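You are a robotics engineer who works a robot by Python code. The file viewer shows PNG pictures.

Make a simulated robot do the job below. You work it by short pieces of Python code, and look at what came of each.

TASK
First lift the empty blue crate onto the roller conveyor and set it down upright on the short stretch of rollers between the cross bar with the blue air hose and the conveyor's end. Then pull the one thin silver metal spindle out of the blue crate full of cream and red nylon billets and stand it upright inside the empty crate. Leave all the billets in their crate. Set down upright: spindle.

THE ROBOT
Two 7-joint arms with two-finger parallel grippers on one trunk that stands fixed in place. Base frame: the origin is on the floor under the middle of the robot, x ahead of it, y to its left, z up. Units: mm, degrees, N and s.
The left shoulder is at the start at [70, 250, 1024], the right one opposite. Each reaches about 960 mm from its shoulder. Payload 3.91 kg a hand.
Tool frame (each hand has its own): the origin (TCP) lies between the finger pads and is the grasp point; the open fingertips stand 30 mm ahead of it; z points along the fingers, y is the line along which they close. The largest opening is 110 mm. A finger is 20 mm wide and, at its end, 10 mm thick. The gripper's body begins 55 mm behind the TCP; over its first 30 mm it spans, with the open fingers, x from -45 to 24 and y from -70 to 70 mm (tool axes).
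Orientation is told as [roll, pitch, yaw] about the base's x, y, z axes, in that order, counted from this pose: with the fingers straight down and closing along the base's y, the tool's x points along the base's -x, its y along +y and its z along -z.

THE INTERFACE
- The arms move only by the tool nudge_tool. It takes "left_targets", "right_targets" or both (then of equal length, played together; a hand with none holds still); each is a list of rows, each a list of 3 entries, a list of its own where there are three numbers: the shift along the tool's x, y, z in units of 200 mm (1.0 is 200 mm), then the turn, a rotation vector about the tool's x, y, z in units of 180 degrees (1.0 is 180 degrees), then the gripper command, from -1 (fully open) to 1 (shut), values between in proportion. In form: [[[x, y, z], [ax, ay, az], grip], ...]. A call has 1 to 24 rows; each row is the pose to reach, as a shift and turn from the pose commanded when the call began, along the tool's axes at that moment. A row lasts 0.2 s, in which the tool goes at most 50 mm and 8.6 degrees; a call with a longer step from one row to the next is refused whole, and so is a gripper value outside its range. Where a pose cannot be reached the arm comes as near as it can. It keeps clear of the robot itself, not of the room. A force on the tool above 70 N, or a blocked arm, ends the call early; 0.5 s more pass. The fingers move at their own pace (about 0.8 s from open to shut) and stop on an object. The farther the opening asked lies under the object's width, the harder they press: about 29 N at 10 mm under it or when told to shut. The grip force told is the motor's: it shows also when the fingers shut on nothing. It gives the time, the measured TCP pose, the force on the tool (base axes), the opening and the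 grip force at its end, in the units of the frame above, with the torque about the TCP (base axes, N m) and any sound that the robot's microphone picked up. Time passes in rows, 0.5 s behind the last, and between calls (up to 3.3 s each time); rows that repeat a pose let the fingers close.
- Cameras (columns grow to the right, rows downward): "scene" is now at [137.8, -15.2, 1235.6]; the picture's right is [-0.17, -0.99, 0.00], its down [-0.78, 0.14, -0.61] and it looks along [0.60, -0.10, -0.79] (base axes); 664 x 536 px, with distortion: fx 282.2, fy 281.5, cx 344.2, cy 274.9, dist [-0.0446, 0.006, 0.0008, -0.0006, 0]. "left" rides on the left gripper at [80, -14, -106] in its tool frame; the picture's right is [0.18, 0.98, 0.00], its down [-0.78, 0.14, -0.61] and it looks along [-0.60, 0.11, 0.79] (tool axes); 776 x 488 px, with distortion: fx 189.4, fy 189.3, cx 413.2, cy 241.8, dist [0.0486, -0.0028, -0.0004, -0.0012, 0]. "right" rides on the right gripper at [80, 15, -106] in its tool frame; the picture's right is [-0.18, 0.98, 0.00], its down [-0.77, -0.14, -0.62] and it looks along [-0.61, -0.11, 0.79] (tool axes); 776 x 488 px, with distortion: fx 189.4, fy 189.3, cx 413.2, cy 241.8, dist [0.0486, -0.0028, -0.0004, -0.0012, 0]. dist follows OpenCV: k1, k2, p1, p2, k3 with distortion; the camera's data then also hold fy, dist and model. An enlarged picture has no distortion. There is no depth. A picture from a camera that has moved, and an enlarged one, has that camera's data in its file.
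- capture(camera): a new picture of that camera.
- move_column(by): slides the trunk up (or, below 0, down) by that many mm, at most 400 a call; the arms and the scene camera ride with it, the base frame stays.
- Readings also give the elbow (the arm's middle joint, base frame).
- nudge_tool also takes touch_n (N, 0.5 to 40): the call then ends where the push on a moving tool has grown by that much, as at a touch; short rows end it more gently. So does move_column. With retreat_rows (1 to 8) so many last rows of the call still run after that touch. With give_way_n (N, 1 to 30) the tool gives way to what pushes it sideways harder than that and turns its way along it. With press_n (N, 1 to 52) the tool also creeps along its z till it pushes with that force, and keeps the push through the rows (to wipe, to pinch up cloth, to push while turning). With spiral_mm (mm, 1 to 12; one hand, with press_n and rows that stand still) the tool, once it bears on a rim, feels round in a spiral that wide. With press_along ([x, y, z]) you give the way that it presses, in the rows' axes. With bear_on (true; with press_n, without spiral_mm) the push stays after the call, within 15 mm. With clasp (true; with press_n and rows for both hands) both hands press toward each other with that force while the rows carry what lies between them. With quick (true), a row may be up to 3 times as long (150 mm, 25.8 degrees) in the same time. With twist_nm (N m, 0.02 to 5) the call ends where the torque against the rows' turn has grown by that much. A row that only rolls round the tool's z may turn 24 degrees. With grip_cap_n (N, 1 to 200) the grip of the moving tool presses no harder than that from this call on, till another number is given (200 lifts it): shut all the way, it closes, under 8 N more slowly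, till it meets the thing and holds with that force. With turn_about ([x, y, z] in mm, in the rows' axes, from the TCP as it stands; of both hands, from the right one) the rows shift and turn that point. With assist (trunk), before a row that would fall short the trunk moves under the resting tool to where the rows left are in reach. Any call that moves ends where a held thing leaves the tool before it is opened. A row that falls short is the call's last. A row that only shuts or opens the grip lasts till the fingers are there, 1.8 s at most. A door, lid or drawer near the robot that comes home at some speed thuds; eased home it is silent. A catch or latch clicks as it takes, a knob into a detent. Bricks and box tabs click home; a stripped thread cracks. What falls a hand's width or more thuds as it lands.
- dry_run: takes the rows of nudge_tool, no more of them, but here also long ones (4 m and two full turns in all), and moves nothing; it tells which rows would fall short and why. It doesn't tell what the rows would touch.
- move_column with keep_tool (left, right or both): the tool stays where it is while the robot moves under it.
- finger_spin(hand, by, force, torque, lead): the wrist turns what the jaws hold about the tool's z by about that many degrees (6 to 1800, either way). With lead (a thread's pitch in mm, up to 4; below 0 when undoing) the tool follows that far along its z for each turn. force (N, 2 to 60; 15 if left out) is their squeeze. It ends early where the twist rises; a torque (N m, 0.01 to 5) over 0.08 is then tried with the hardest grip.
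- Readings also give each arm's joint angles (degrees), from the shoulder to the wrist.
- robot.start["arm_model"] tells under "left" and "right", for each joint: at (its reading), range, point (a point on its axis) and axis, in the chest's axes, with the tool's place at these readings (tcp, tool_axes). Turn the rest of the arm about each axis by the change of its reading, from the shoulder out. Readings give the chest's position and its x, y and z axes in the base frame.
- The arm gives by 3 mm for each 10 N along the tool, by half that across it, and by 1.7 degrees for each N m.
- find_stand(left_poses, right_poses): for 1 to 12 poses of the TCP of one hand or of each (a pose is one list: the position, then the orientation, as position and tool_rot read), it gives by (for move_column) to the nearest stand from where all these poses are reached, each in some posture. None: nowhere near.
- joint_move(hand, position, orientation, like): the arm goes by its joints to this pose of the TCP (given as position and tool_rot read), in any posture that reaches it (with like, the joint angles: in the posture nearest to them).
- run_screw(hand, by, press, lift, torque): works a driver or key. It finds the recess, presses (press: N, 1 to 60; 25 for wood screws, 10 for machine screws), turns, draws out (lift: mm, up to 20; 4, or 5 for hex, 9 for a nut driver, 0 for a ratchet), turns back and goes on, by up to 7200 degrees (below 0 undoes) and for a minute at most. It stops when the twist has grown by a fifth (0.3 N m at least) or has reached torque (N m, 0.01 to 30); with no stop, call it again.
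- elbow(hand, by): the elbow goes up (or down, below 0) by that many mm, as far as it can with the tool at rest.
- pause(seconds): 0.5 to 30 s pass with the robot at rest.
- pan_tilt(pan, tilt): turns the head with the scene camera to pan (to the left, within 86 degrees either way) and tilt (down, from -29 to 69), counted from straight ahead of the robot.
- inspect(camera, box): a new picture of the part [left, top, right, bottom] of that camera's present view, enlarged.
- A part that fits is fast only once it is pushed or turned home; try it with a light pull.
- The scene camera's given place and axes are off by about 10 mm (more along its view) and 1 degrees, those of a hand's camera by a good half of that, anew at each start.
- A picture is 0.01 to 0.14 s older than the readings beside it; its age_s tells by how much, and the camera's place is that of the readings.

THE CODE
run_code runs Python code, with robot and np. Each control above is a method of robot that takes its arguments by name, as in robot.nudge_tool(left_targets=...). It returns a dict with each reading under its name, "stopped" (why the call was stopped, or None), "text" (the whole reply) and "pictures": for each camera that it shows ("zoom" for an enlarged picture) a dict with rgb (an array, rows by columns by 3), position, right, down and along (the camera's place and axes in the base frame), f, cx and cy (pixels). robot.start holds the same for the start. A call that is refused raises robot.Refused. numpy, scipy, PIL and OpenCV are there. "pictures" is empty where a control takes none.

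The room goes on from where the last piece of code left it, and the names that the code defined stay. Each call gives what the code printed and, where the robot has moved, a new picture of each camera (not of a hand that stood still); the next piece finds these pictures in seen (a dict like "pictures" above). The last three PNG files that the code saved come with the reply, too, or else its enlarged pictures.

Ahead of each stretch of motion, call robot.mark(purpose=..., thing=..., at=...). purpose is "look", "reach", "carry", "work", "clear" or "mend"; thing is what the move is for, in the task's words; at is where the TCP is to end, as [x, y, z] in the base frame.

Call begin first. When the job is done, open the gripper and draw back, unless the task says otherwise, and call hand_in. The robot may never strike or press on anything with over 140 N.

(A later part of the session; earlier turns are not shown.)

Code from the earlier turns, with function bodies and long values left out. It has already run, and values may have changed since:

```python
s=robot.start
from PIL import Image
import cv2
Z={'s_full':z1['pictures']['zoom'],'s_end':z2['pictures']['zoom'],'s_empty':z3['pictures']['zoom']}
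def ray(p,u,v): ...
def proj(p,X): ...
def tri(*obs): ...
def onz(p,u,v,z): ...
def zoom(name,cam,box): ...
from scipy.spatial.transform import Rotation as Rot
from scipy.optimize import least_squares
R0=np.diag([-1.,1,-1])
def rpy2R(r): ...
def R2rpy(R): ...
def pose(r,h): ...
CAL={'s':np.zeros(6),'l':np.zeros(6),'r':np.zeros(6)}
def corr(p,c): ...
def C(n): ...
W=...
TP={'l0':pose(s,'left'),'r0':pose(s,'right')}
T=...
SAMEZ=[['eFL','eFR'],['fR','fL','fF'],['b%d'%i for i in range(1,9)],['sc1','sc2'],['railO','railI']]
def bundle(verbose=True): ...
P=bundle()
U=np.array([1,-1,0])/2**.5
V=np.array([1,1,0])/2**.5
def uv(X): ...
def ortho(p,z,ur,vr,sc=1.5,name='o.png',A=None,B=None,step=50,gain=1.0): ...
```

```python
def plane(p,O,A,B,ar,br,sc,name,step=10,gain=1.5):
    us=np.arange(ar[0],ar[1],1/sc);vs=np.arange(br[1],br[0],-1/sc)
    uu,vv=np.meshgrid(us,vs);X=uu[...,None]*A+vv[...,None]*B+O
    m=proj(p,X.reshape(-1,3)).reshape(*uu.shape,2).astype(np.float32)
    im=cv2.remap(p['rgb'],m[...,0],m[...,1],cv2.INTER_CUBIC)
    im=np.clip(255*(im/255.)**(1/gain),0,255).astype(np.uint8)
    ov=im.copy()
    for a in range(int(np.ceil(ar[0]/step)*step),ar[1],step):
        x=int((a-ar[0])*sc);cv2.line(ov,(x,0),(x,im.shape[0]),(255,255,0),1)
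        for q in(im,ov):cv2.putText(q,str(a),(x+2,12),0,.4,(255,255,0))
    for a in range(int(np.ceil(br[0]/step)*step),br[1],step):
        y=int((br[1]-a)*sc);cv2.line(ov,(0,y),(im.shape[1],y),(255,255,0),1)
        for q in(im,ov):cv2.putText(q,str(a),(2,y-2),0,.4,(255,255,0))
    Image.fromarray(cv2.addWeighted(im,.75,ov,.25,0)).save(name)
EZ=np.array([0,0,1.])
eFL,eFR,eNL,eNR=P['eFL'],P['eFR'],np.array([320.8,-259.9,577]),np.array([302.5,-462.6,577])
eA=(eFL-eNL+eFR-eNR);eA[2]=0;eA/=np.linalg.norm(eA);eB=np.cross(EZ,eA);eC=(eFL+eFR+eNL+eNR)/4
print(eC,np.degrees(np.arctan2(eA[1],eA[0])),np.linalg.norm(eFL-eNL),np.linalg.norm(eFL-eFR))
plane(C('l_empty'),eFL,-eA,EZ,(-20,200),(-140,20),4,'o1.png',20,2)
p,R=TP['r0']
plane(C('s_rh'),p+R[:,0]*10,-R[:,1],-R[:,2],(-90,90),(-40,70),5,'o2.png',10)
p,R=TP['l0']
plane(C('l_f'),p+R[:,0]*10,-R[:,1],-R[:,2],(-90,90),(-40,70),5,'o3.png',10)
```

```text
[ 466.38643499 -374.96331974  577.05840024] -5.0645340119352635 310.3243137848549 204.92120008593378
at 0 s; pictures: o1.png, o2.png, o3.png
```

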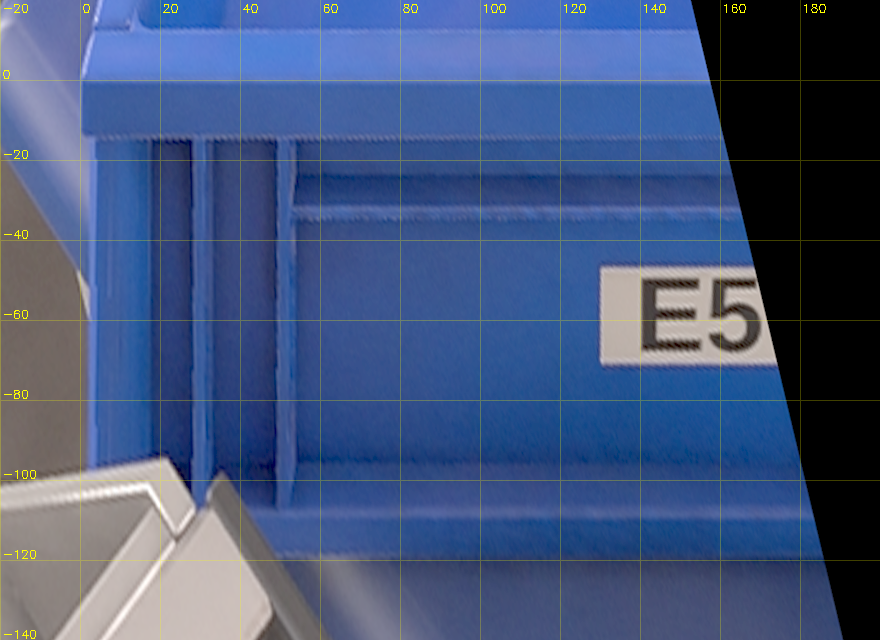

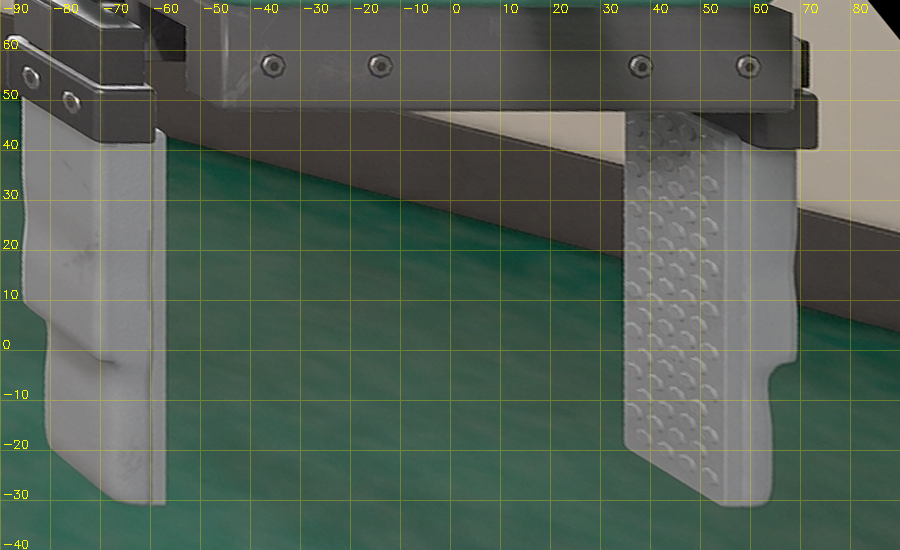

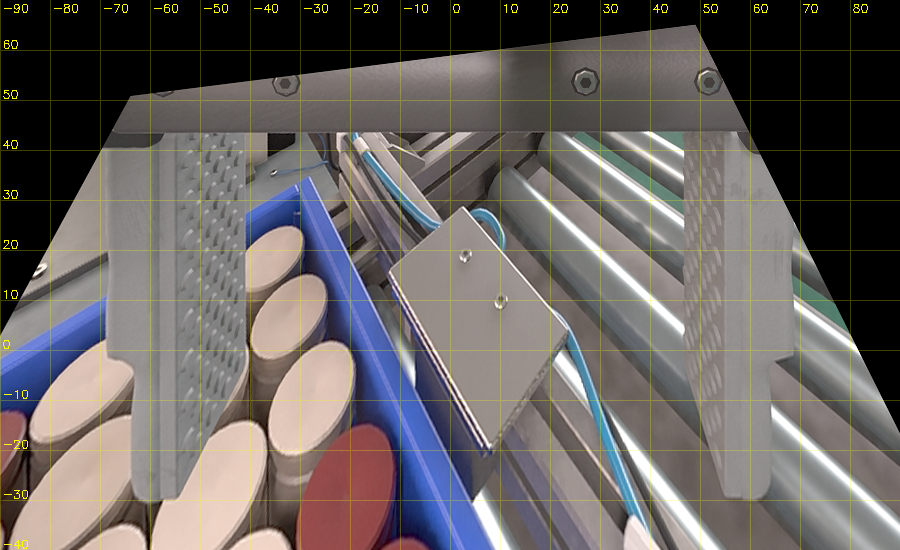

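```python
def Rg(yaw,tilt=0,roll=0):
    # fingers lean toward the heading 'yaw' by tilt; camera on the near side
    return Rot.from_euler('xyz',[roll,-tilt,yaw],degrees=True).as_matrix()@R0
def W3(u,v,z): return u*U+v*V+z*EZ
def pl(p,R): return [float(a) for a in np.r_[p,R2rpy(R)].round(2)]
AM=s['arm_model']
def fk(h,q,chest=None,ax=None):
    m=AM[h];R=np.eye(3);t=np.zeros(3);pts=[]
    for i in range(7):
        a=np.array(m['axis'][i]);a=a/np.linalg.norm(a);p=np.array(m['point'][i])
        pts.append(R@p+t)
        Ri=Rot.from_rotvec(a*np.radians(q[i]-m['at'][i])).as_matrix()
        t=t+R@(p-Ri@p);R=R@Ri
    c=np.array(s['chest position'] if chest is None else chest);A=np.array(s['chest axes']).T
    return A@(R@np.array(m['tcp'])+t)+c, A@R@np.array(m['tool_axes']).T,[A@p+c for p in pts]
def ik(h,p,R,q0,dz=0):
    m=AM[h];lo,hi=np.array(m['range']).T;ch=np.array(s['chest position'])+[0,0,dz]
    def f(q):
        pp,RR,_=fk(h,q,ch);return np.r_[pp-p,np.degrees(Rot.from_matrix(RR@R.T).as_rotvec())*3,(q-q0)*0.01]
    o=least_squares(f,np.clip(q0,lo+.1,hi-.1),bounds=(lo,hi))
    return o.x.round(0),round(float(np.linalg.norm(o.fun[:6])),1),fk(h,o.x,ch)[2][3].round(0)
print(fk('right',s['right_joint angles'])[:2])
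q0=np.array(s['right_joint angles'])
for tilt in (20,25,30,35,40):
    g=eC+eB*96.4+[0,0,-18]; Rp=Rg(-5,tilt)
    print('tilt',tilt,'pick',ik('right',g,Rp,q0))
    for uc,vc in ((642,660),(604,660),(565,660)):
        d=W3(uc-96.4,vc,868-18);Rd=Rg(45,tilt)
        print('  ',uc,d.round(),ik('right',d,Rd,q0),robot.find_stand(right_poses=[pl(g,Rp),pl(d,Rd),pl(d+[0,0,80],Rd)])['text'][:200])
```

```text
(array([ 561.98177776, -398.64531917,  995.92144026]), array([[-1.00003147,  0.00064731,  0.00209224],
       [ 0.00065661,  1.00000055,  0.00034822],
       [-0.00209222,  0.0003522 , -1.00003193]]))
tilt 20 pick (array([  41.,   57.,  -79.,  115., -147.,   67., -107.]), 0.0, array([ 226., -575.,  851.]))
   642 [852.  81. 850.] (array([  92.,   -5.,  -98.,   38.,  -90.,   60., -172.]), 42.9, array([ 467., -196., 1037.])) by: None
   604 [826. 108. 850.] (array([  92.,   -7.,  -96.,   39.,  -90.,   63., -172.]), 31.7, array([ 465., -184., 1036.])) by: None
   565 [798. 135. 850.] (array([  92.,   -9.,  -95.,   39.,  -90.,   65., -172.]), 20.8, array([ 462., -170., 1034.])) by: None
tilt 25 pick (array([  39.,   58.,  -79.,  117., -155.,   66., -104.]), 0.0, array([ 219., -576.,  847.]))
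   642 [852.  81. 850.] (array([  92.,   -3.,  -98.,   40.,  -90.,   56., -172.]), 36.1, array([ 468., -208., 1035.])) by: None
   604 [826. 108. 850.] (array([  92.,   -5.,  -97.,   41.,  -90.,   59., -172.]), 24.9, array([ 467., -197., 1034.])) by: None
   565 [798. 135. 850.] (array([  92.,   -6.,  -95.,   42.,  -90.,   61., -172.]), 14.0, array([ 465., -184., 1033.])) by: None
tilt 30 pick (array([  37.,   58.,  -79.,  118., -162.,   65., -100.]), 0.0, array([ 211., -578.,  844.]))
   642 [852.  81. 850.] (array([  92.,   -1.,  -98.,   43.,  -90.,   52., -172.]), 29.8, array([ 469., -220., 1033.])) by: None
   604 [826. 108. 850.] (array([  92.,   -3.,  -97.,   44.,  -90.,   54., -172.]), 18.7, array([ 468., -211., 1032.])) by: None
   565 [798. 135. 850.] (array([  91.,   -4.,  -95.,   45.,  -90.,   56., -172.]), 7.8, array([ 467., -199., 1031.])) by: None
tilt 35 pick (array([  59.,   57., -106.,  118., -164.,   62.,  -85.]), 10.7, array([ 267., -575.,  900.]))
   642 [852.  81. 850.] (array([  91.,    0.,  -99.,   45.,  -90.,   47., -172.]), 24.1, array([ 470., -232., 1031.])) by: None
   604 [826. 108. 850.] (array([  91.,   -1.,  -97.,   47.,  -90.,   49., -172.]), 13.1, array([ 469., -224., 1030.])) by: None
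   565 [798. 135. 850.] (array([  91.,   -2.,  -96.,   49.,  -90.,   51., -172.]), 2.2, array([ 469., -214., 1029.])) by: 0.0
tilt 40 pick (array([  82.,   47., -135.,  118., -164.,   61.,  -65.]), 24.8, array([ 349., -531.,  969.]))
   642 [852.  81. 850.] (array([  91.,    2., -100.,   48.,  -90.,   42., -172.]), 19.0, array([ 470., -245., 1029.])) by: None
   604 [826. 108. 850.] (array([  91.,    1.,  -98.,   50.,  -90.,   44., -172.]), 8.0, array([ 470., -238., 1028.])) by: 0.0
   565 [798. 135. 850.] (array([  82.,   -0.,  -79.,   53., -108.,   54., -172.]), 0.0, array([ 467., -228.,  974.])) by: 0.0
at 0 s; pictures: scene
```

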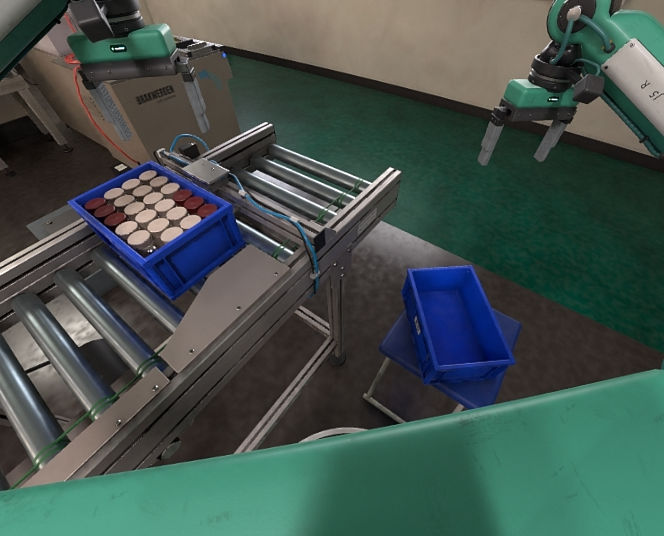

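```python
for tilt in (-22,-26,-30):
    g=eC-eB*96.4+eA*15+[0,0,-20]; Rp=Rg(-5,tilt)
    d=W3(641-96.4,650-15,868-20);Rd=Rg(-135,tilt)
    print('tilt',tilt,g.round(),d.round())
    q=q0
    for p,R in ((g+[0,0,100],Rp),(g,Rp),(g+[0,0,100],Rp),(g+[100,-20,230],Rg(-40,tilt)),(np.array([680,-380,930]),Rg(-90,tilt)),(d+[0,0,80],Rd),(d,Rd)):
        q,e,el=ik('right',p,R,q);print('   ',p.round(),q,e,el)
    print(robot.find_stand(right_poses=[pl(g,Rp),pl(g+[0,0,100],Rp),pl(d,Rd),pl(d+[0,0,80],Rd)])['text'][:200])
p,R=TP['r0']
plane(C('s_rh'),p+R[:,1]*58,R[:,0],-R[:,2],(-90,60),(-40,120),5,'o2.png',10)
```

```text
tilt -22 [ 473. -472.  557.] [834.  64. 848.]
    [ 473. -472.  657.] [  59.   68.  -79.   93.  -91.   93. -151.] 0.0 [ 216. -613.  942.]
    [ 473. -472.  557.] [  53.   62.  -82.   83.  -95.   83. -154.] 0.0 [ 235. -593.  902.]
    [ 473. -472.  657.] [  59.   68.  -79.   93.  -91.   93. -151.] 0.0 [ 216. -613.  943.]
    [ 573. -492.  787.] [  72.   63.  -72.   76.  -81.  103. -126.] 0.0 [ 261. -596.  968.]
    [ 680 -380  930] [ 85.  51. -68.  72. -78.  98. -67.] 0.0 [ 336. -548. 1008.]
    [834.  64. 928.] [ 94. -11. -79.  20. -93.  76. -15.] 0.0 [ 458. -157. 1058.]
    [834.  64. 848.] [ 88.  -9. -81.  25. -95.  71. -13.] 0.0 [ 462. -170. 1014.]
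by: None
tilt -26 [ 473. -472.  557.] [834.  64. 848.]
    [ 473. -472.  657.] [  59.   66.  -79.   90.  -90.   96. -152.] 0.0 [ 226. -608.  937.]
    [ 473. -472.  557.] [  53.   60.  -81.   80.  -93.   87. -156.] 0.0 [ 244. -587.  897.]
    [ 473. -472.  657.] [  59.   66.  -78.   90.  -90.   96. -152.] 0.0 [ 226. -608.  936.]
    [ 573. -492.  787.] [  71.   61.  -71.   73.  -79.  106. -127.] 0.0 [ 269. -592.  964.]
    [ 680 -380  930] [ 83.  51. -66.  71. -75.  97. -68.] 0.0 [ 334. -550. 1002.]
    [834.  64. 928.] [ 93.  -5. -78.  30. -94.  73. -10.] 0.0 [ 465. -192. 1048.]
    [834.  64. 848.] [ 87.  -4. -80.  33. -96.  67.  -9.] 0.0 [ 467. -200. 1005.]
by: None
tilt -30 [ 473. -472.  557.] [834.  64. 848.]
    [ 473. -472.  657.] [  60.   65.  -78.   87.  -88.  100. -153.] 0.0 [ 235. -602.  932.]
    [ 473. -472.  557.] [  53.   58.  -81.   77.  -92.   91. -157.] 0.0 [ 253. -580.  890.]
    [ 473. -472.  657.] [  59.   65.  -78.   87.  -89.  100. -153.] 0.0 [ 235. -602.  931.]
    [ 573. -492.  787.] [  71.   60.  -71.   70.  -77.  109. -128.] 0.0 [ 277. -586.  960.]
    [ 680 -380  930] [ 83.  52. -66.  70. -72.  96. -69.] 0.0 [ 331. -552.  999.]
    [834.  64. 928.] [ 92.  -2. -78.  37. -95.  69.  -7.] 0.0 [ 469. -217. 1040.]
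    [834.  64. 848.] [ 86.  -1. -80.  39. -97.  63.  -6.] 0.0 [ 469. -222.  998.]
by: None
at 0 s; pictures: scene, o2.png
```

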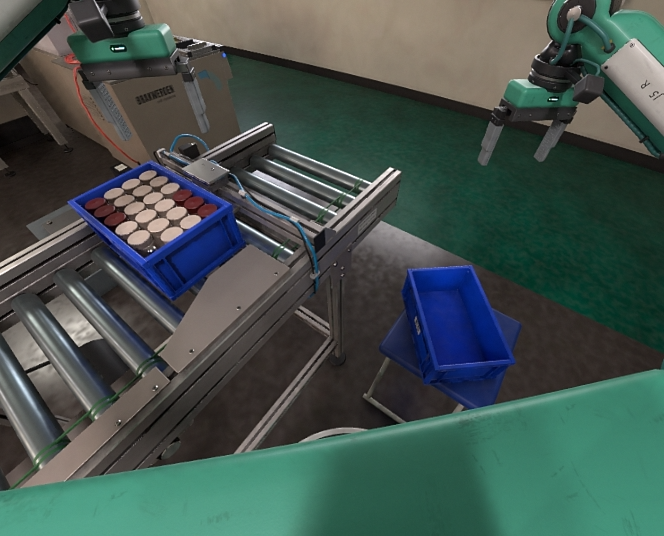

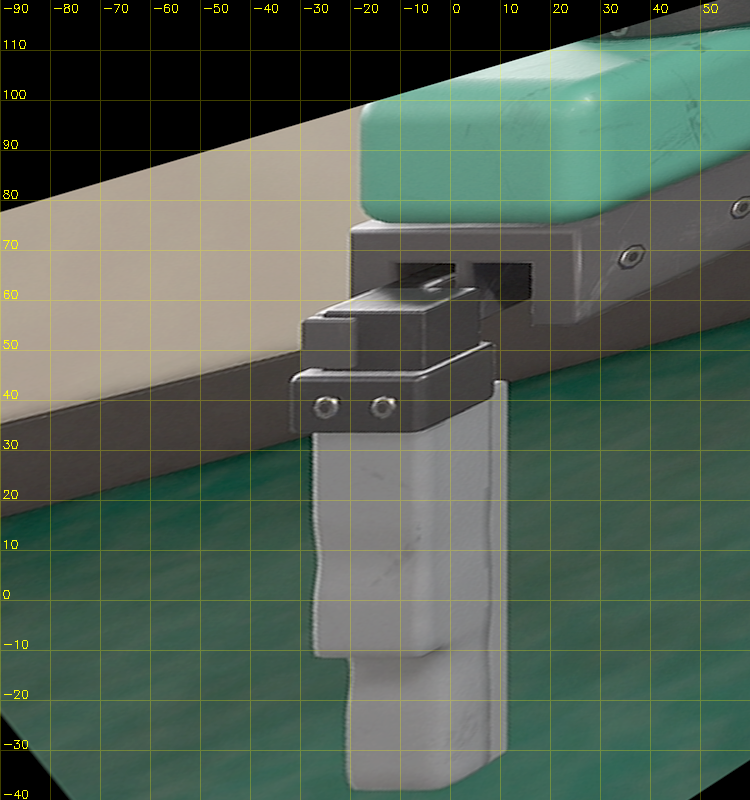

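```python
CMD={'left':pose(s,'left'),'right':pose(s,'right')}
GR={'left':-1.0,'right':-1.0}
def gw(w): return float(np.clip(1-2*w/110.,-1,1))
def row(h,p,R,g):
    p0,R0_=CMD[h]
    return [[float(a) for a in R0_.T@(p-p0)/200],[float(a) for a in Rot.from_matrix(R0_.T@R).as_rotvec()/np.pi],float(g)]
def dry(h,poses): return robot.dry_run(**{h+'_targets':[row(h,np.array(p,float),R,GR[h]) for p,R in poses]})['text']
for tilt in (-26,-30,-35):
    g=eC-eB*96.4+eA*15+[0,0,-20]; Rp=Rg(-5,tilt)
    d=W3(641-96.4,650-15,868-20);Rd=Rg(-135,tilt)
    ps=((g+[0,0,100],Rp),(g,Rp),(g+[0,0,100],Rp),(g+[100,-20,230],Rg(-40,tilt)),(np.array([680,-380,930]),Rg(-90,tilt)),(d+[0,0,80],Rd),(d,Rd))
    print(tilt,[robot.find_stand(right_poses=[pl(*p)])['by'] for p in ps])
    print(dry('right',ps))
```

```text
-26 [0.0, 0.0, 0.0, 0.0, 0.0, None, None]
every row is in reach
-30 [0.0, -100.0, 0.0, 0.0, 0.0, None, None]
every row is in reach
-35 [0.0, -100.0, 0.0, 0.0, 0.0, 0.0, 0.0]
every row is in reach
at 0 s; pictures: scene
```

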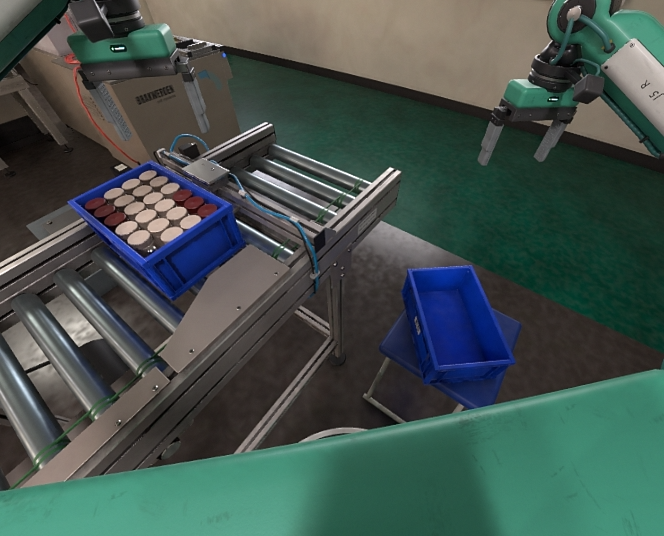

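```python
from scipy.interpolate import PchipInterpolator
def plan(h,wps,start_ang,vmax=42,wmax=7.5,g=None,nmin=2,ease=True):
    """wps: list of (xyz, (yaw,tilt,roll)); smooth path, evenly timed with soft ends"""
    K=np.array([np.r_[CMD[h][0],start_ang]]+[np.r_[p,a] for p,a in wps],float)
    def cost(a,b): return max(np.linalg.norm(a[:3]-b[:3])/vmax,np.degrees(Rot.from_matrix(Rg(*a[3:]).T@Rg(*b[3:])).magnitude())/wmax,1e-6)
    t=np.r_[0,np.cumsum([cost(a,b) for a,b in zip(K,K[1:])])]
    f=PchipInterpolator(t,K);tt=np.linspace(0,t[-1],300);D=f(tt)
    L=np.r_[0,np.cumsum([cost(a,b) for a,b in zip(D,D[1:])])]
    n=nmin
    while True:
        w=np.ones(n)
        if ease and n>=3: w[0]=w[-1]=.45
        if ease and n>=6: w[1]=w[-2]=.8
        if w.sum()>=L[-1]: break
        n+=1
    fr=np.cumsum(w)/w.sum()
    Q=f(np.interp(fr*L[-1],L,tt))
    g0=GR[h];g=g0 if g is None else g
    return [(q[:3],Rg(*q[3:]),g0+(g-g0)*min(1,x*1.5)) for q,x in zip(Q,fr)]
def angs(R):
    r=R2rpy(R);return np.array([r[2],-r[1],r[0]])
LAST={}
def show(r,h):
    print('t',r['clock'],'stopped',r['stopped'],{k[len(h)+1:]:v for k,v in r.items() if k.startswith(h)},r.get('chest position'),[ (k,v) for k,v in r.items() if 'sound' in k])
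def play(h,pts,**kw):
    r=robot.nudge_tool(**{h+'_targets':[row(h,*p) for p in pts]},**kw)
    LAST['r']=r
    if r['stopped']: CMD[h]=pose(r,h);print(r['text'])
    else: CMD[h]=(np.array(pts[-1][0],float),pts[-1][1])
    GR[h]=pts[-1][2];show(r,h);return r
gC=eC-eB*96.4+eA*15+[0,0,-20];Rp=Rg(-5.1,-30)
pre=gC-85*Rp[:,2]
pts=plan('right',[((pre+CMD['right'][0])/2+[15,0,0],(-2.5,-12,0)),(pre,(-5.1,-30,0))],angs(CMD['right'][1]),g=gw(56))
print(len(pts),robot.dry_run(right_targets=[row('right',*p) for p in pts])['text'])
robot.mark(purpose='reach',thing='empty blue crate',at=[float(a) for a in gC])
r=play('right',pts);print(pre);print(r['text'])
```

```text
11 every row is in reach
t 3.3 stopped None {'position': [514.0, -475.2, 630.8], 'tool_rot': [-0.1, 30.0, -5.3], 'contact_force': [0.0, -0.4, -0.1], 'ft_torque': [0.02, -0.02, 0.02], 'gripper_width': 56.8, 'gripper_force': 0.0, 'joint angles': [65.3, 58.8, -87.1, 77.6, -86.6, 96.6, -156.2], 'elbow': [273.2, -582.8, 931.9], "joints allow a turn about the tool's z of": [330.0, -10.0]} [3.8, -0.2, 1024.1] []
[ 515.14964538 -476.0891381   630.67055956]
clock: 3.3
left_position: [616.5, 199.1, 1064.4]
left_tool_rot: [0.1, 0.1, -0.1]
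left_contact_force: [-0.3, -0.2, -0.8]
left_ft_torque: [-0.01, -0.01, 0.03]
left_gripper_width: 110.0
left_gripper_force: 0.0
left_joint angles: [100.9, 34.3, -71.1, 85.9, -82.2, 115.3, -125.1]
left_elbow: [402.6, 461.1, 1094.9]
right_position: [514.0, -475.2, 630.8]
right_tool_rot: [-0.1, 30.0, -5.3]
right_contact_force: [0.0, -0.4, -0.1]
right_ft_torque: [0.02, -0.02, 0.02]
right_gripper_width: 56.8
right_gripper_force: 0.0
right_joint angles: [65.3, 58.8, -87.1, 77.6, -86.6, 96.6, -156.2]
right_elbow: [273.2, -582.8, 931.9]
right joints allow a turn about the tool's z of: [330.0, -10.0]
trunk travel left (down, up): [-459.0, 481.0]
chest position: [3.8, -0.2, 1024.1]
chest axes: [[1.0, 0.0, -0.004], [0.0, 1.0, 0.0008], [0.004, -0.0008, 1.0]]
head pan, tilt: [-9.9, 52.3]
at 3 s; pictures: scene, right
```

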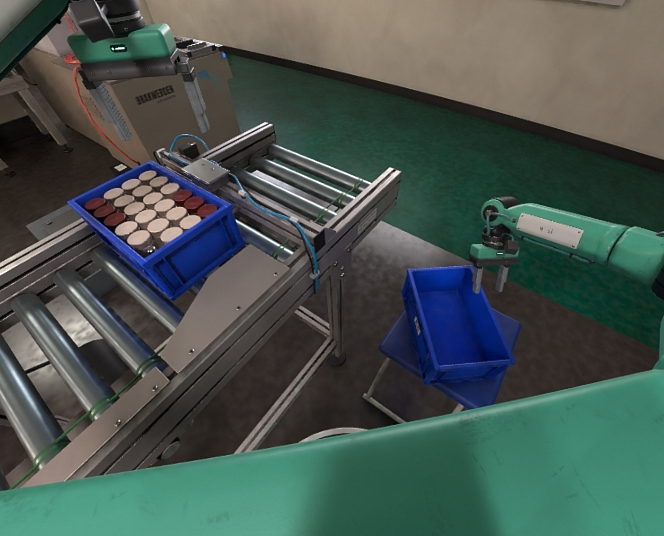

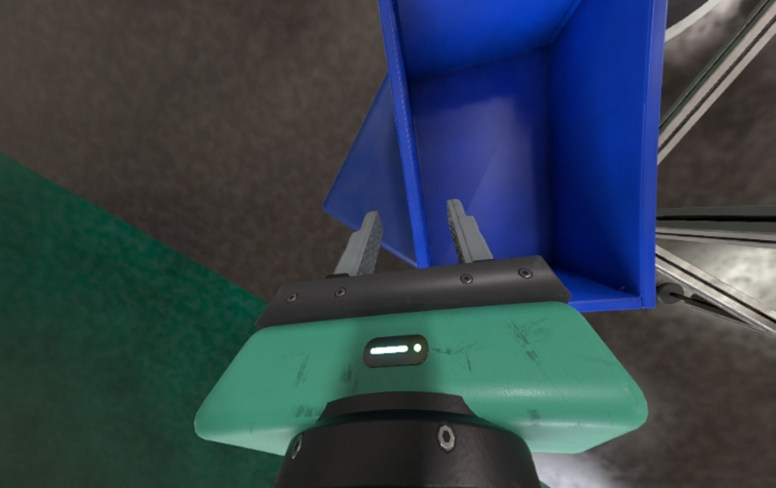

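```python
Z['r_pre']=seen['right']
print(proj(C('r_pre'),eFL), onz(C('r_pre'),655,307,577))
plane(C('r_pre'),eC,eA,eB,(-170,180),(-130,130),2.5,'o1.png',20,1.5)
```

```text
[[648.14219028 307.96270094]] [ 630.  -281.2  577. ]
at 3 s; pictures: o1.png
```

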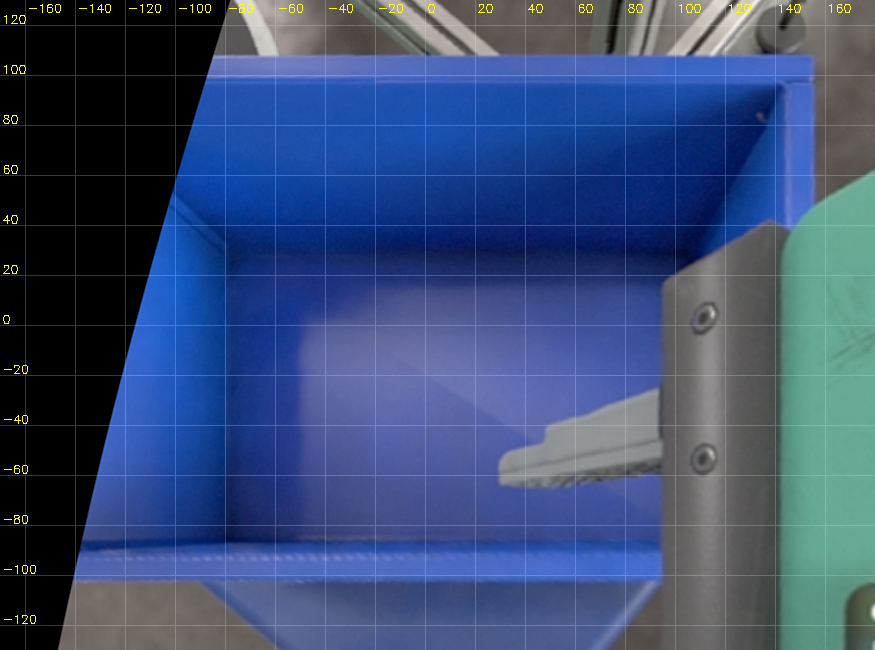

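```python
zoom('r_c1','right',[590,255,700,330])
zoom('s_rh2','scene',[440,230,550,320])
```

```text
at 3 s; pictures: 065_zoom.png, 066_zoom.png
```

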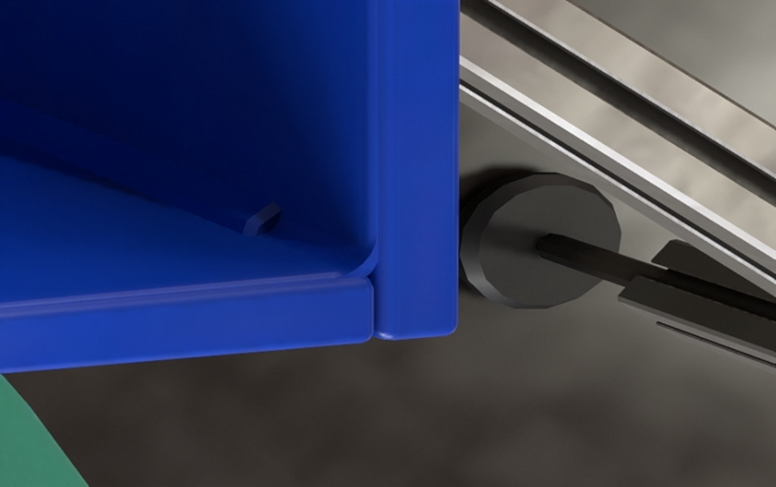

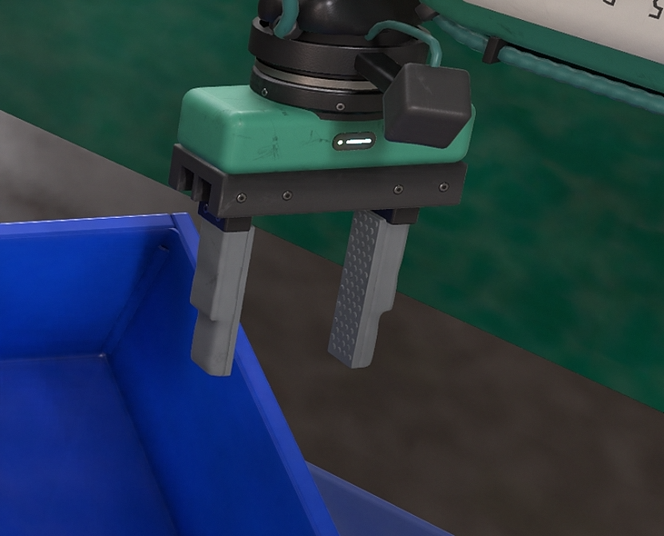

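```python
W['eFL'].append(('r_c1',457,334))
TP['r1']=pose(r,'right')
T+=[('s_rh2','r1','so+',241,198),('s_rh2','r1','si+',287,195),('s_rh2','r1','si-',398,189),('s_rh2','r1','so-',444,186)]
P=bundle()
zr=P['eFL'][2]
eFL,eFR,eNL,eNR=P['eFL'],P['eFR'],onz(C('s_e2'),203,338,zr),onz(C('s_e2'),612,307,zr)
eA=(eFL-eNL+eFR-eNR);eA[2]=0;eA/=np.linalg.norm(eA);eB=np.cross(EZ,eA);eC=(eFL+eFR+eNL+eNR)/4
print(eC,np.degrees(np.arctan2(eA[1],eA[0])),np.linalg.norm(eFL-eNL),np.linalg.norm(eFL-eFR))
plane(C('r_pre'),eC,eA,eB,(-170,180),(-130,130),2.5,'o1.png',20,1.5)
```

```text
rms 0.6076633489941926 max 5.157981610872753
s [-13.32   1.83  -9.21   0.31   0.31  -0.43]
l [ 3.08 -5.05 -3.56  0.35 -0.91 -0.73]
r [ 0.06  3.43 -5.52  0.43 -0.2  -0.78]
[ 22.9  24.8  45.  -62.7   9.4  30. ]
eFL [ 627.5 -285.3  581.9] [0.9 0.8 1.1] [0.5, 0.6, 0.2, 0.3, 0.4, 0.7]
eFR [ 609.7 -488.6  581.4] [1.2 1.3 1.8] [0.6, 0.3, 0.4, 0.4]
efloor [ 597.9 -474.   469.1] [1.6 2.  3. ] [0.6, 0.7, 1.1]
sp [552.8 298.7 852.2] [1.  1.  2.1] [0.1, 0.1]
fR [641.1 148.8 865.6] [1.7 1.2 2.4] [1.0, 1.0]
fL [719.1 511.3 865.5] [2.9 3.2 2.5] [0.1, 0.1]
fF [859.4 367.4 865.8] [4.4 2.5 2.6] [0.4, 0.4]
sc1 [760.  197.  882.1] [2.3 0.9 2.3] [0.3, 0.9, 0.6]
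sc2 [784.3 221.2 882.3] [2.6 1.1 2.3] [0.2, 0.9, 0.8]
b1 [581.2 324.8 858.4] [1.4 1.3 1.8] [0.0, 0.0]
b2 [579.2 261.7 858.3] [1.3 1.  1.8] [0.1, 0.1]
b3 [641.6 201.6 858.7] [1.6 1.  1.8] [0.1, 0.1]
b4 [711.3 454.9 858.3] [2.4 2.3 1.9] [0.3, 0.3]
b5 [680.4 424.  858.2] [2.1 2.  1.9] [0.1, 0.1]
b6 [648.3 391.8 858.4] [1.8 1.8 1.9] [0.0, 0.0]
b7 [706.1 264.9 858.3] [2.1 1.3 1.8] [0.2, 0.2]
b8 [674.8 234.  858.3] [1.8 1.1 1.8] [0.1, 0.1]
railO [ 810.4 -284.9  795.6] [2.9 2.4 2.4] [1.1, 1.1]
railI [ 838.4 -259.1  795.6] [2.9 2.2 2.4] [0.5, 0.5]
[ 464.40762917 -372.80536345  581.77168409] -5.246412891152567 309.19073353980815 204.1443320334102
at 3 s; pictures: o1.png
```

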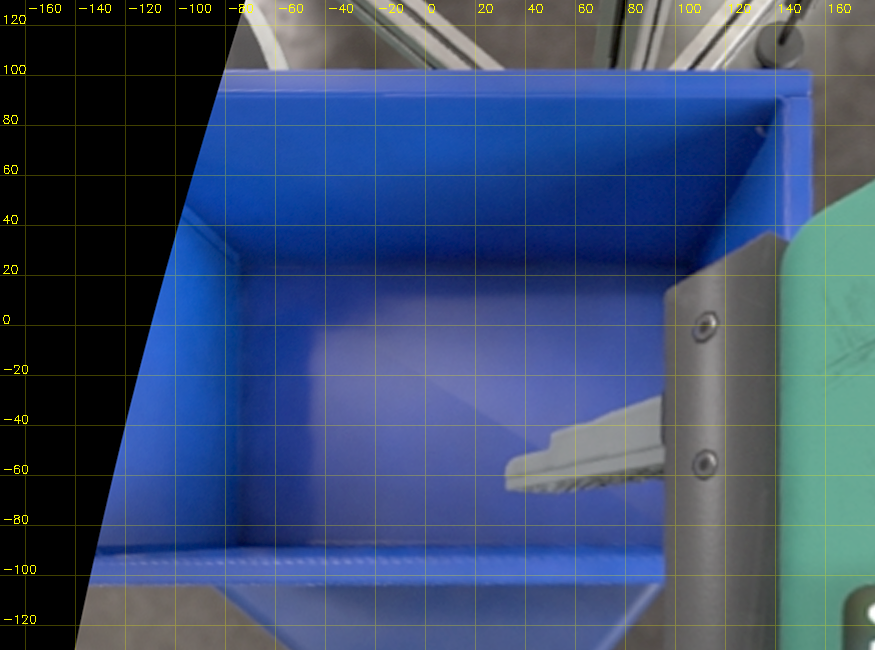

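```python
gC=eC-eB*98.3+eA*8+[0,0,-19]
off=CMD['right'][0]-pose(r,'right')[0];print(gC,off)
robot.mark(purpose='reach',thing='empty blue crate',at=[float(a) for a in gC])
pts=plan('right',[(gC+off*0.7,(-5.1,-30,0))],(-5.1,-30,0),vmax=22)
pts.append((pts[-1][0],pts[-1][1],1.0))
r=play('right',pts)
rG=r
```

```text
[ 463.38563375 -471.42506495  562.77168409] [ 1.14964538 -0.8891381  -0.12944044]
t 5.7 stopped None {'position': [463.6, -470.5, 562.7], 'tool_rot': [0.0, 30.1, -5.1], 'contact_force': [0.6, -0.7, -0.6], 'ft_torque': [-0.06, 0.0, 0.07], 'gripper_width': 11.2, 'gripper_force': 29.2, 'joint angles': [58.0, 60.6, -88.8, 81.1, -88.6, 88.2, -155.2], 'elbow': [249.5, -589.1, 910.9], "joints allow a turn about the tool's z of": [320.0, -10.0]} [3.7, -0.3, 1024.1] []
at 6 s; pictures: scene, right
```

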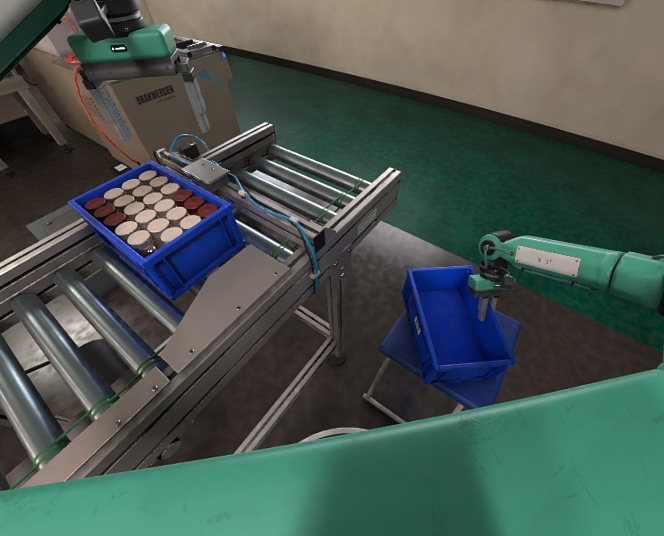

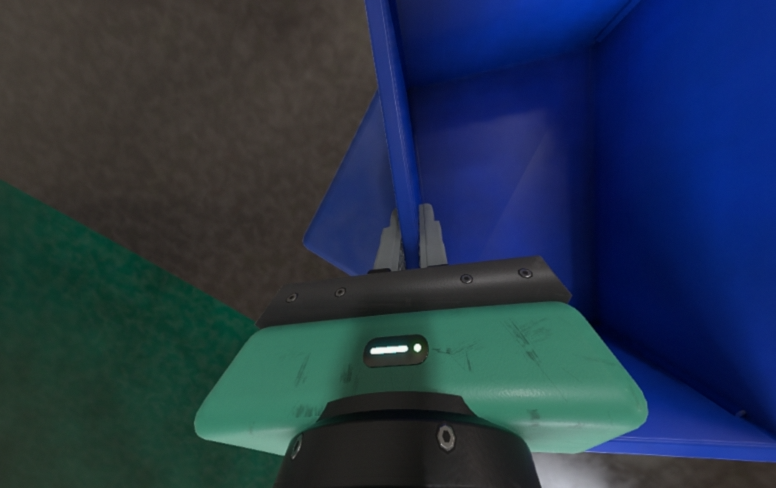

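```python
Z['r_grip']=seen['right']
dC=W3(643-97,642,850)
robot.mark(purpose='carry',thing='empty blue crate',at=[float(a) for a in dC])
p0=CMD['right'][0]
pts=[(p0+[dx,0,dz],Rp,1.0) for dx,dz in((0,5),(0,15),(1,32),(4,55),(9,78),(12,90))]
r=play('right',pts)
```

```text
t 7.4 stopped None {'position': [476.8, -471.4, 654.1], 'tool_rot': [-0.5, 30.0, -5.5], 'contact_force': [-0.5, 0.0, -4.3], 'ft_torque': [-0.46, 0.04, 0.03], 'gripper_width': 11.2, 'gripper_force': 29.0, 'joint angles': [64.4, 64.7, -85.3, 87.6, -86.6, 97.6, -151.8], 'elbow': [239.9, -603.0, 943.5], "joints allow a turn about the tool's z of": [320.0, -20.0]} [4.0, -0.5, 1024.0] []
at 7 s; pictures: scene, right
```

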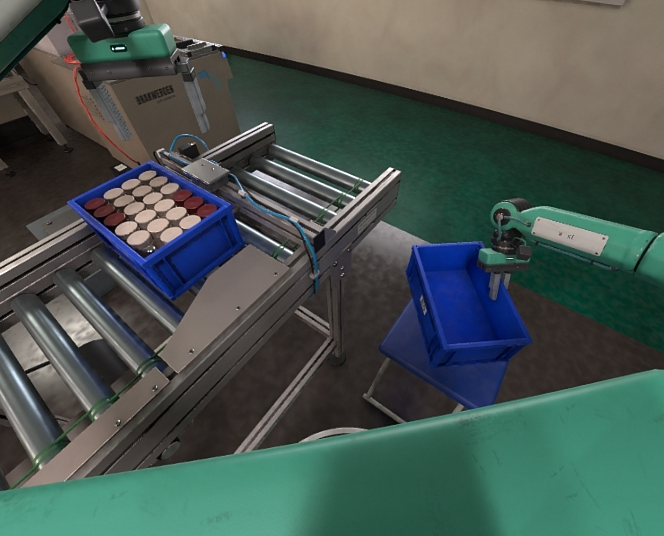

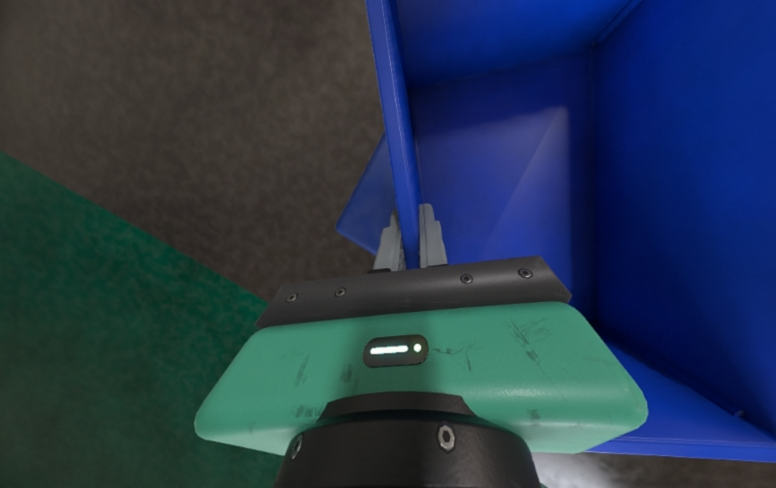

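```python
pG,RG=pose(rG,'right')
aa,bb,cc=np.meshgrid(np.linspace(-155,155,17),np.linspace(-103.5,102,11),[0,-60,-120])
cr=(eC+aa.reshape(-1,1)*eA+bb.reshape(-1,1)*eB+cc.reshape(-1,1)*EZ-pG)@RG
OB={'rail':((-800,779),(365,411),(670,796)),'frail':((-800,779),(872,915),(670,796)),'bar':((385,432),(350,920),(795,858)),'brk':((428,468),(370,411),(795,838)),
'plate':((355,456),(640,765),(795,885)),'roll':((-800,760),(411,872),(700,750)),'leg':((430,540),(350,420),(0,720)),'full':((145,349),(558,872),(748,866))}
def clear(X):
    Q=np.c_[X@U,X@V,X[:,2]];o={}
    for k,b in OB.items():
        b=np.array(b);o[k]=np.linalg.norm(np.maximum(0,np.maximum(b[:,0]-Q,Q-b[:,1])),axis=1).min()
    k=min(o,key=o.get);return k,round(o[k])
wps=[([520,-490,830],(-28,-30,0)),([625,-430,945],(-72,-30,0)),([725,-215,950],(-113,-30,0)),(dC-V*50+[0,0,85],(-133,-30,0.4)),(dC+[0,0,24],(-134.8,-30,0.6))]
pts=plan('right',wps,(-5.1,-30,0),vmax=44,wmax=7.8)
print(len(pts),dC)
q=np.array(r['right_joint angles'])
for p,R,g in pts:
    q,e,el=ik('right',p,R,q);X=cr@R.T+p
    J=fk('right',q)[2];seg=J[3]+np.linspace(0,1,15)[:,None]*(J[5]-J[3])
    print(p.round(),angs(R).round(),clear(X),q,e,round(np.linalg.norm(X[:,None]-seg,axis=2).min()),X[:,0].min().round())
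print(robot.dry_run(right_targets=[row('right',*p) for p in pts[:24]])['text'])
```

```text
26 [840.04285605  67.88225099 850.        ]
[ 479. -476.  671.] [ -7. -30.   0.] ('rail', 115) [  66.   65.  -85.   87.  -85.   99. -152.] 0.0 147 316.0
[ 484. -481.  704.] [-10. -30.   0.] ('rail', 115) [  68.   66.  -84.   87.  -83.  102. -149.] 0.0 140 323.0
[ 493. -486.  745.] [-15. -30.   0.] ('rail', 114) [  71.   67.  -82.   87.  -80.  106. -145.] 0.0 140 333.0
[ 504. -489.  786.] [-20. -30.   0.] ('rail', 112) [  75.   68.  -80.   85.  -77.  109. -140.] 0.0 149 348.0
[ 518. -490.  825.] [-27. -30.  -0.] ('rail', 111) [  78.   67.  -78.   83.  -74.  112. -134.] 0.0 148 370.0
[ 534. -488.  857.] [-34. -30.   0.] ('rail', 117) [  80.   66.  -77.   80.  -71.  113. -127.] 0.0 139 396.0
[ 552. -481.  884.] [-42. -30.  -0.] ('rail', 113) [  83.   65.  -76.   77.  -69.  113. -119.] 0.0 144 426.0
[ 570. -471.  907.] [-49. -30.   0.] ('rail', 84) [  85.   63.  -75.   75.  -67.  113. -111.] 0.0 143 459.0
[ 588. -459.  926.] [-57. -30.   0.] ('rail', 53) [  87.   61.  -74.   73.  -66.  111. -103.] 0.0 146 494.0
[ 607. -446.  939.] [-64. -30.   0.] ('rail', 43) [ 88.  59. -74.  72. -65. 108. -95.] 0.0 141 531.0
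[ 625. -430.  945.] [-72. -30.  -0.] ('rail', 48) [ 88.  58. -74.  71. -65. 105. -88.] 0.0 135 569.0
[ 642. -408.  947.] [-79. -30.   0.] ('rail', 49) [ 88.  56. -74.  72. -65. 100. -80.] 0.0 133 607.0
[ 660. -377.  948.] [-87. -30.  -0.] ('rail', 50) [ 89.  55. -74.  73. -66.  95. -70.] 0.0 143 645.0
[ 677. -340.  949.] [-94. -30.   0.] ('rail', 51) [ 89.  52. -75.  75. -68.  89. -60.] 0.0 136 659.0
[ 693. -300.  949.] [-101.  -30.    0.] ('rail', 52) [ 90.  49. -76.  77. -70.  84. -50.] 0.0 139 658.0
[ 708. -261.  950.] [-107.  -30.    0.] ('rail', 53) [ 91.  46. -77.  78. -73.  80. -41.] 0.0 141 658.0
[ 723. -221.  950.] [-112.  -30.    0.] ('rail', 53) [ 91.  42. -78.  77. -76.  77. -32.] 0.0 133 661.0
[ 737. -181.  950.] [-117.  -30.    0.] ('rail', 53) [ 92.  38. -79.  76. -79.  75. -25.] 0.0 136 665.0
[ 748. -141.  949.] [-120.  -30.    0.] ('rail', 52) [ 92.  33. -80.  75. -82.  73. -18.] 0.0 131 668.0
[ 759. -100.  948.] [-124.  -30.    0.] ('rail', 51) [ 93.  28. -81.  72. -85.  71. -12.] 0.0 136 672.0
[770. -59. 945.] [-127.  -30.    0.] ('rail', 49) [ 93.  23. -82.  69. -87.  70.  -7.] 0.0 133 676.0
[782. -19. 942.] [-130.  -30.    0.] ('rail', 46) [ 94.  17. -83.  64. -89.  69.  -3.] 0.0 140 682.0
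[798.  20. 937.] [-132.  -30.    0.] ('rail', 45) [ 94.  10. -84.  57. -90.  68.  -1.] 0.0 139 694.0
[818.  49. 918.] [-134.  -30.    0.] ('rail', 60) [ 93.   4. -85.  47. -91.  66.  -3.] 0.0 141 711.0
[832.  62. 890.] [-135.  -30.    1.] ('roll', 39) [ 91.  -0. -85.  40. -91.  64.  -5.] 0.0 144 724.0
[840.  68. 874.] [-135.  -30.    1.] ('roll', 23) [ 90.  -3. -85.  35. -91.  63.  -8.] 0.0 147 731.0
every row is in reach
at 7 s; pictures: scene
```

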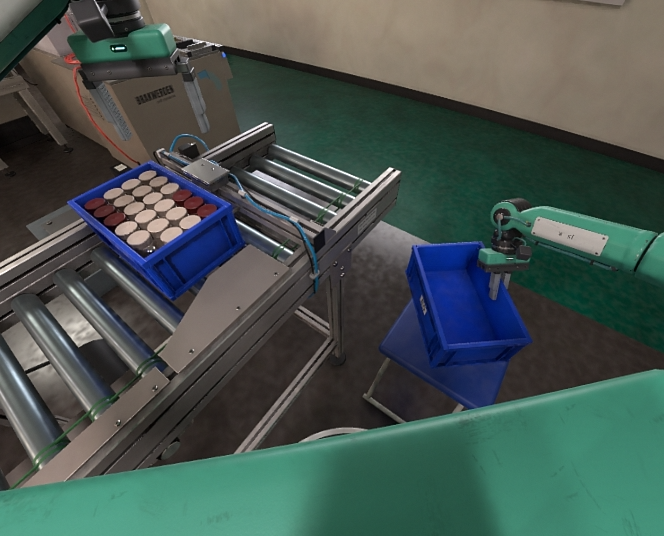

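```python
wps=[([522,-485,830],(-30,-30,0)),([625,-420,945],(-70,-30,0)),([725,-215,950],(-111,-30,0)),(dC-V*50+[0,0,85],(-133,-30,0.4)),(dC+[0,0,22],(-134.7,-30,0.6))]
pts=plan('right',wps,(-5.1,-30,0),vmax=46.5,wmax=8.2)
cl=[clear(cr@R.T+p)[1] for p,R,g in pts];print(len(pts),cl)
assert len(pts)<=24 and min(cl[:-2])>35
t=robot.dry_run(right_targets=[row('right',*p) for p in pts])['text'];print(t)
assert 'every row' in t
r=play('right',pts)
```

```text
24 [115, 114, 112, 109, 112, 114, 95, 55, 41, 48, 49, 51, 52, 52, 53, 53, 52, 51, 49, 46, 44, 59, 38, 21]
every row is in reach
t 12.9 stopped None {'position': [839.9, 71.8, 873.3], 'tool_rot': [-0.3, 30.1, -135.5], 'contact_force': [0.0, 0.2, -4.8], 'ft_torque': [0.29, 0.35, 0.01], 'gripper_width': 11.2, 'gripper_force': 29.8, 'joint angles': [89.3, -1.8, -84.4, 37.8, -91.9, 62.7, -5.8], 'elbow': [468.3, -217.2, 1022.9], "joints allow a turn about the tool's z of": [180.0, -160.0]} [6.5, -0.3, 1028.7] []
at 13 s; pictures: scene, right
```

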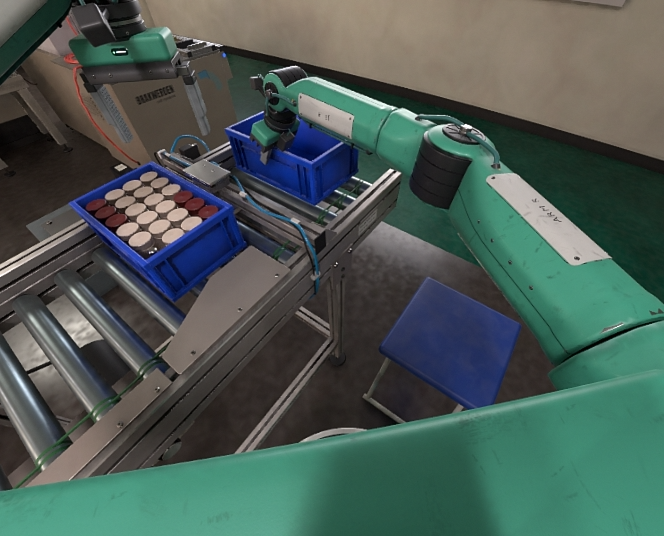

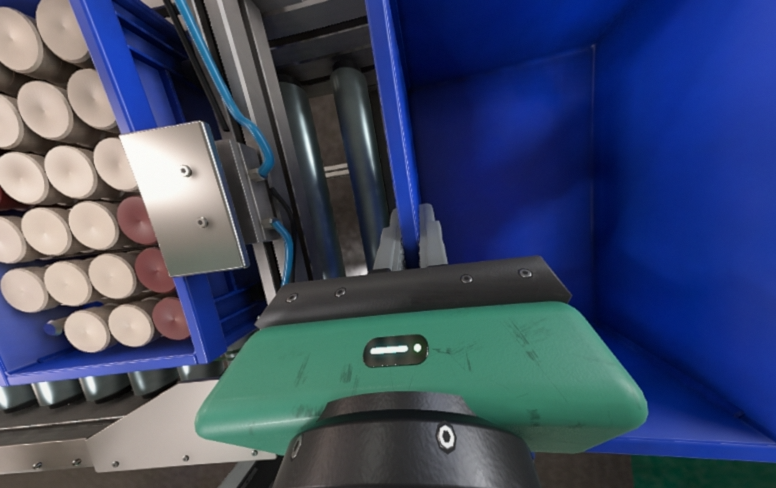

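```python
Z['r_over']=seen['right'];Z['s_over']=seen['scene'];rO=r
zoom('r_sp','right',[0,270,130,400])
zoom('r_pl','right',[100,100,300,370])
zoom('s_ov','scene',[215,90,415,250])
p,R=pose(r,'right');X=cr@R.T+p
print((X@U).min(),(X@U).max(),(X@V).min(),(X@V).max(),X[:,2].min())
```

```text
535.2597205227726 743.9768481955205 496.07735376223366 807.848565691472 771.4687238497837
at 13 s; pictures: 076_zoom.png, 077_zoom.png, 078_zoom.png
```

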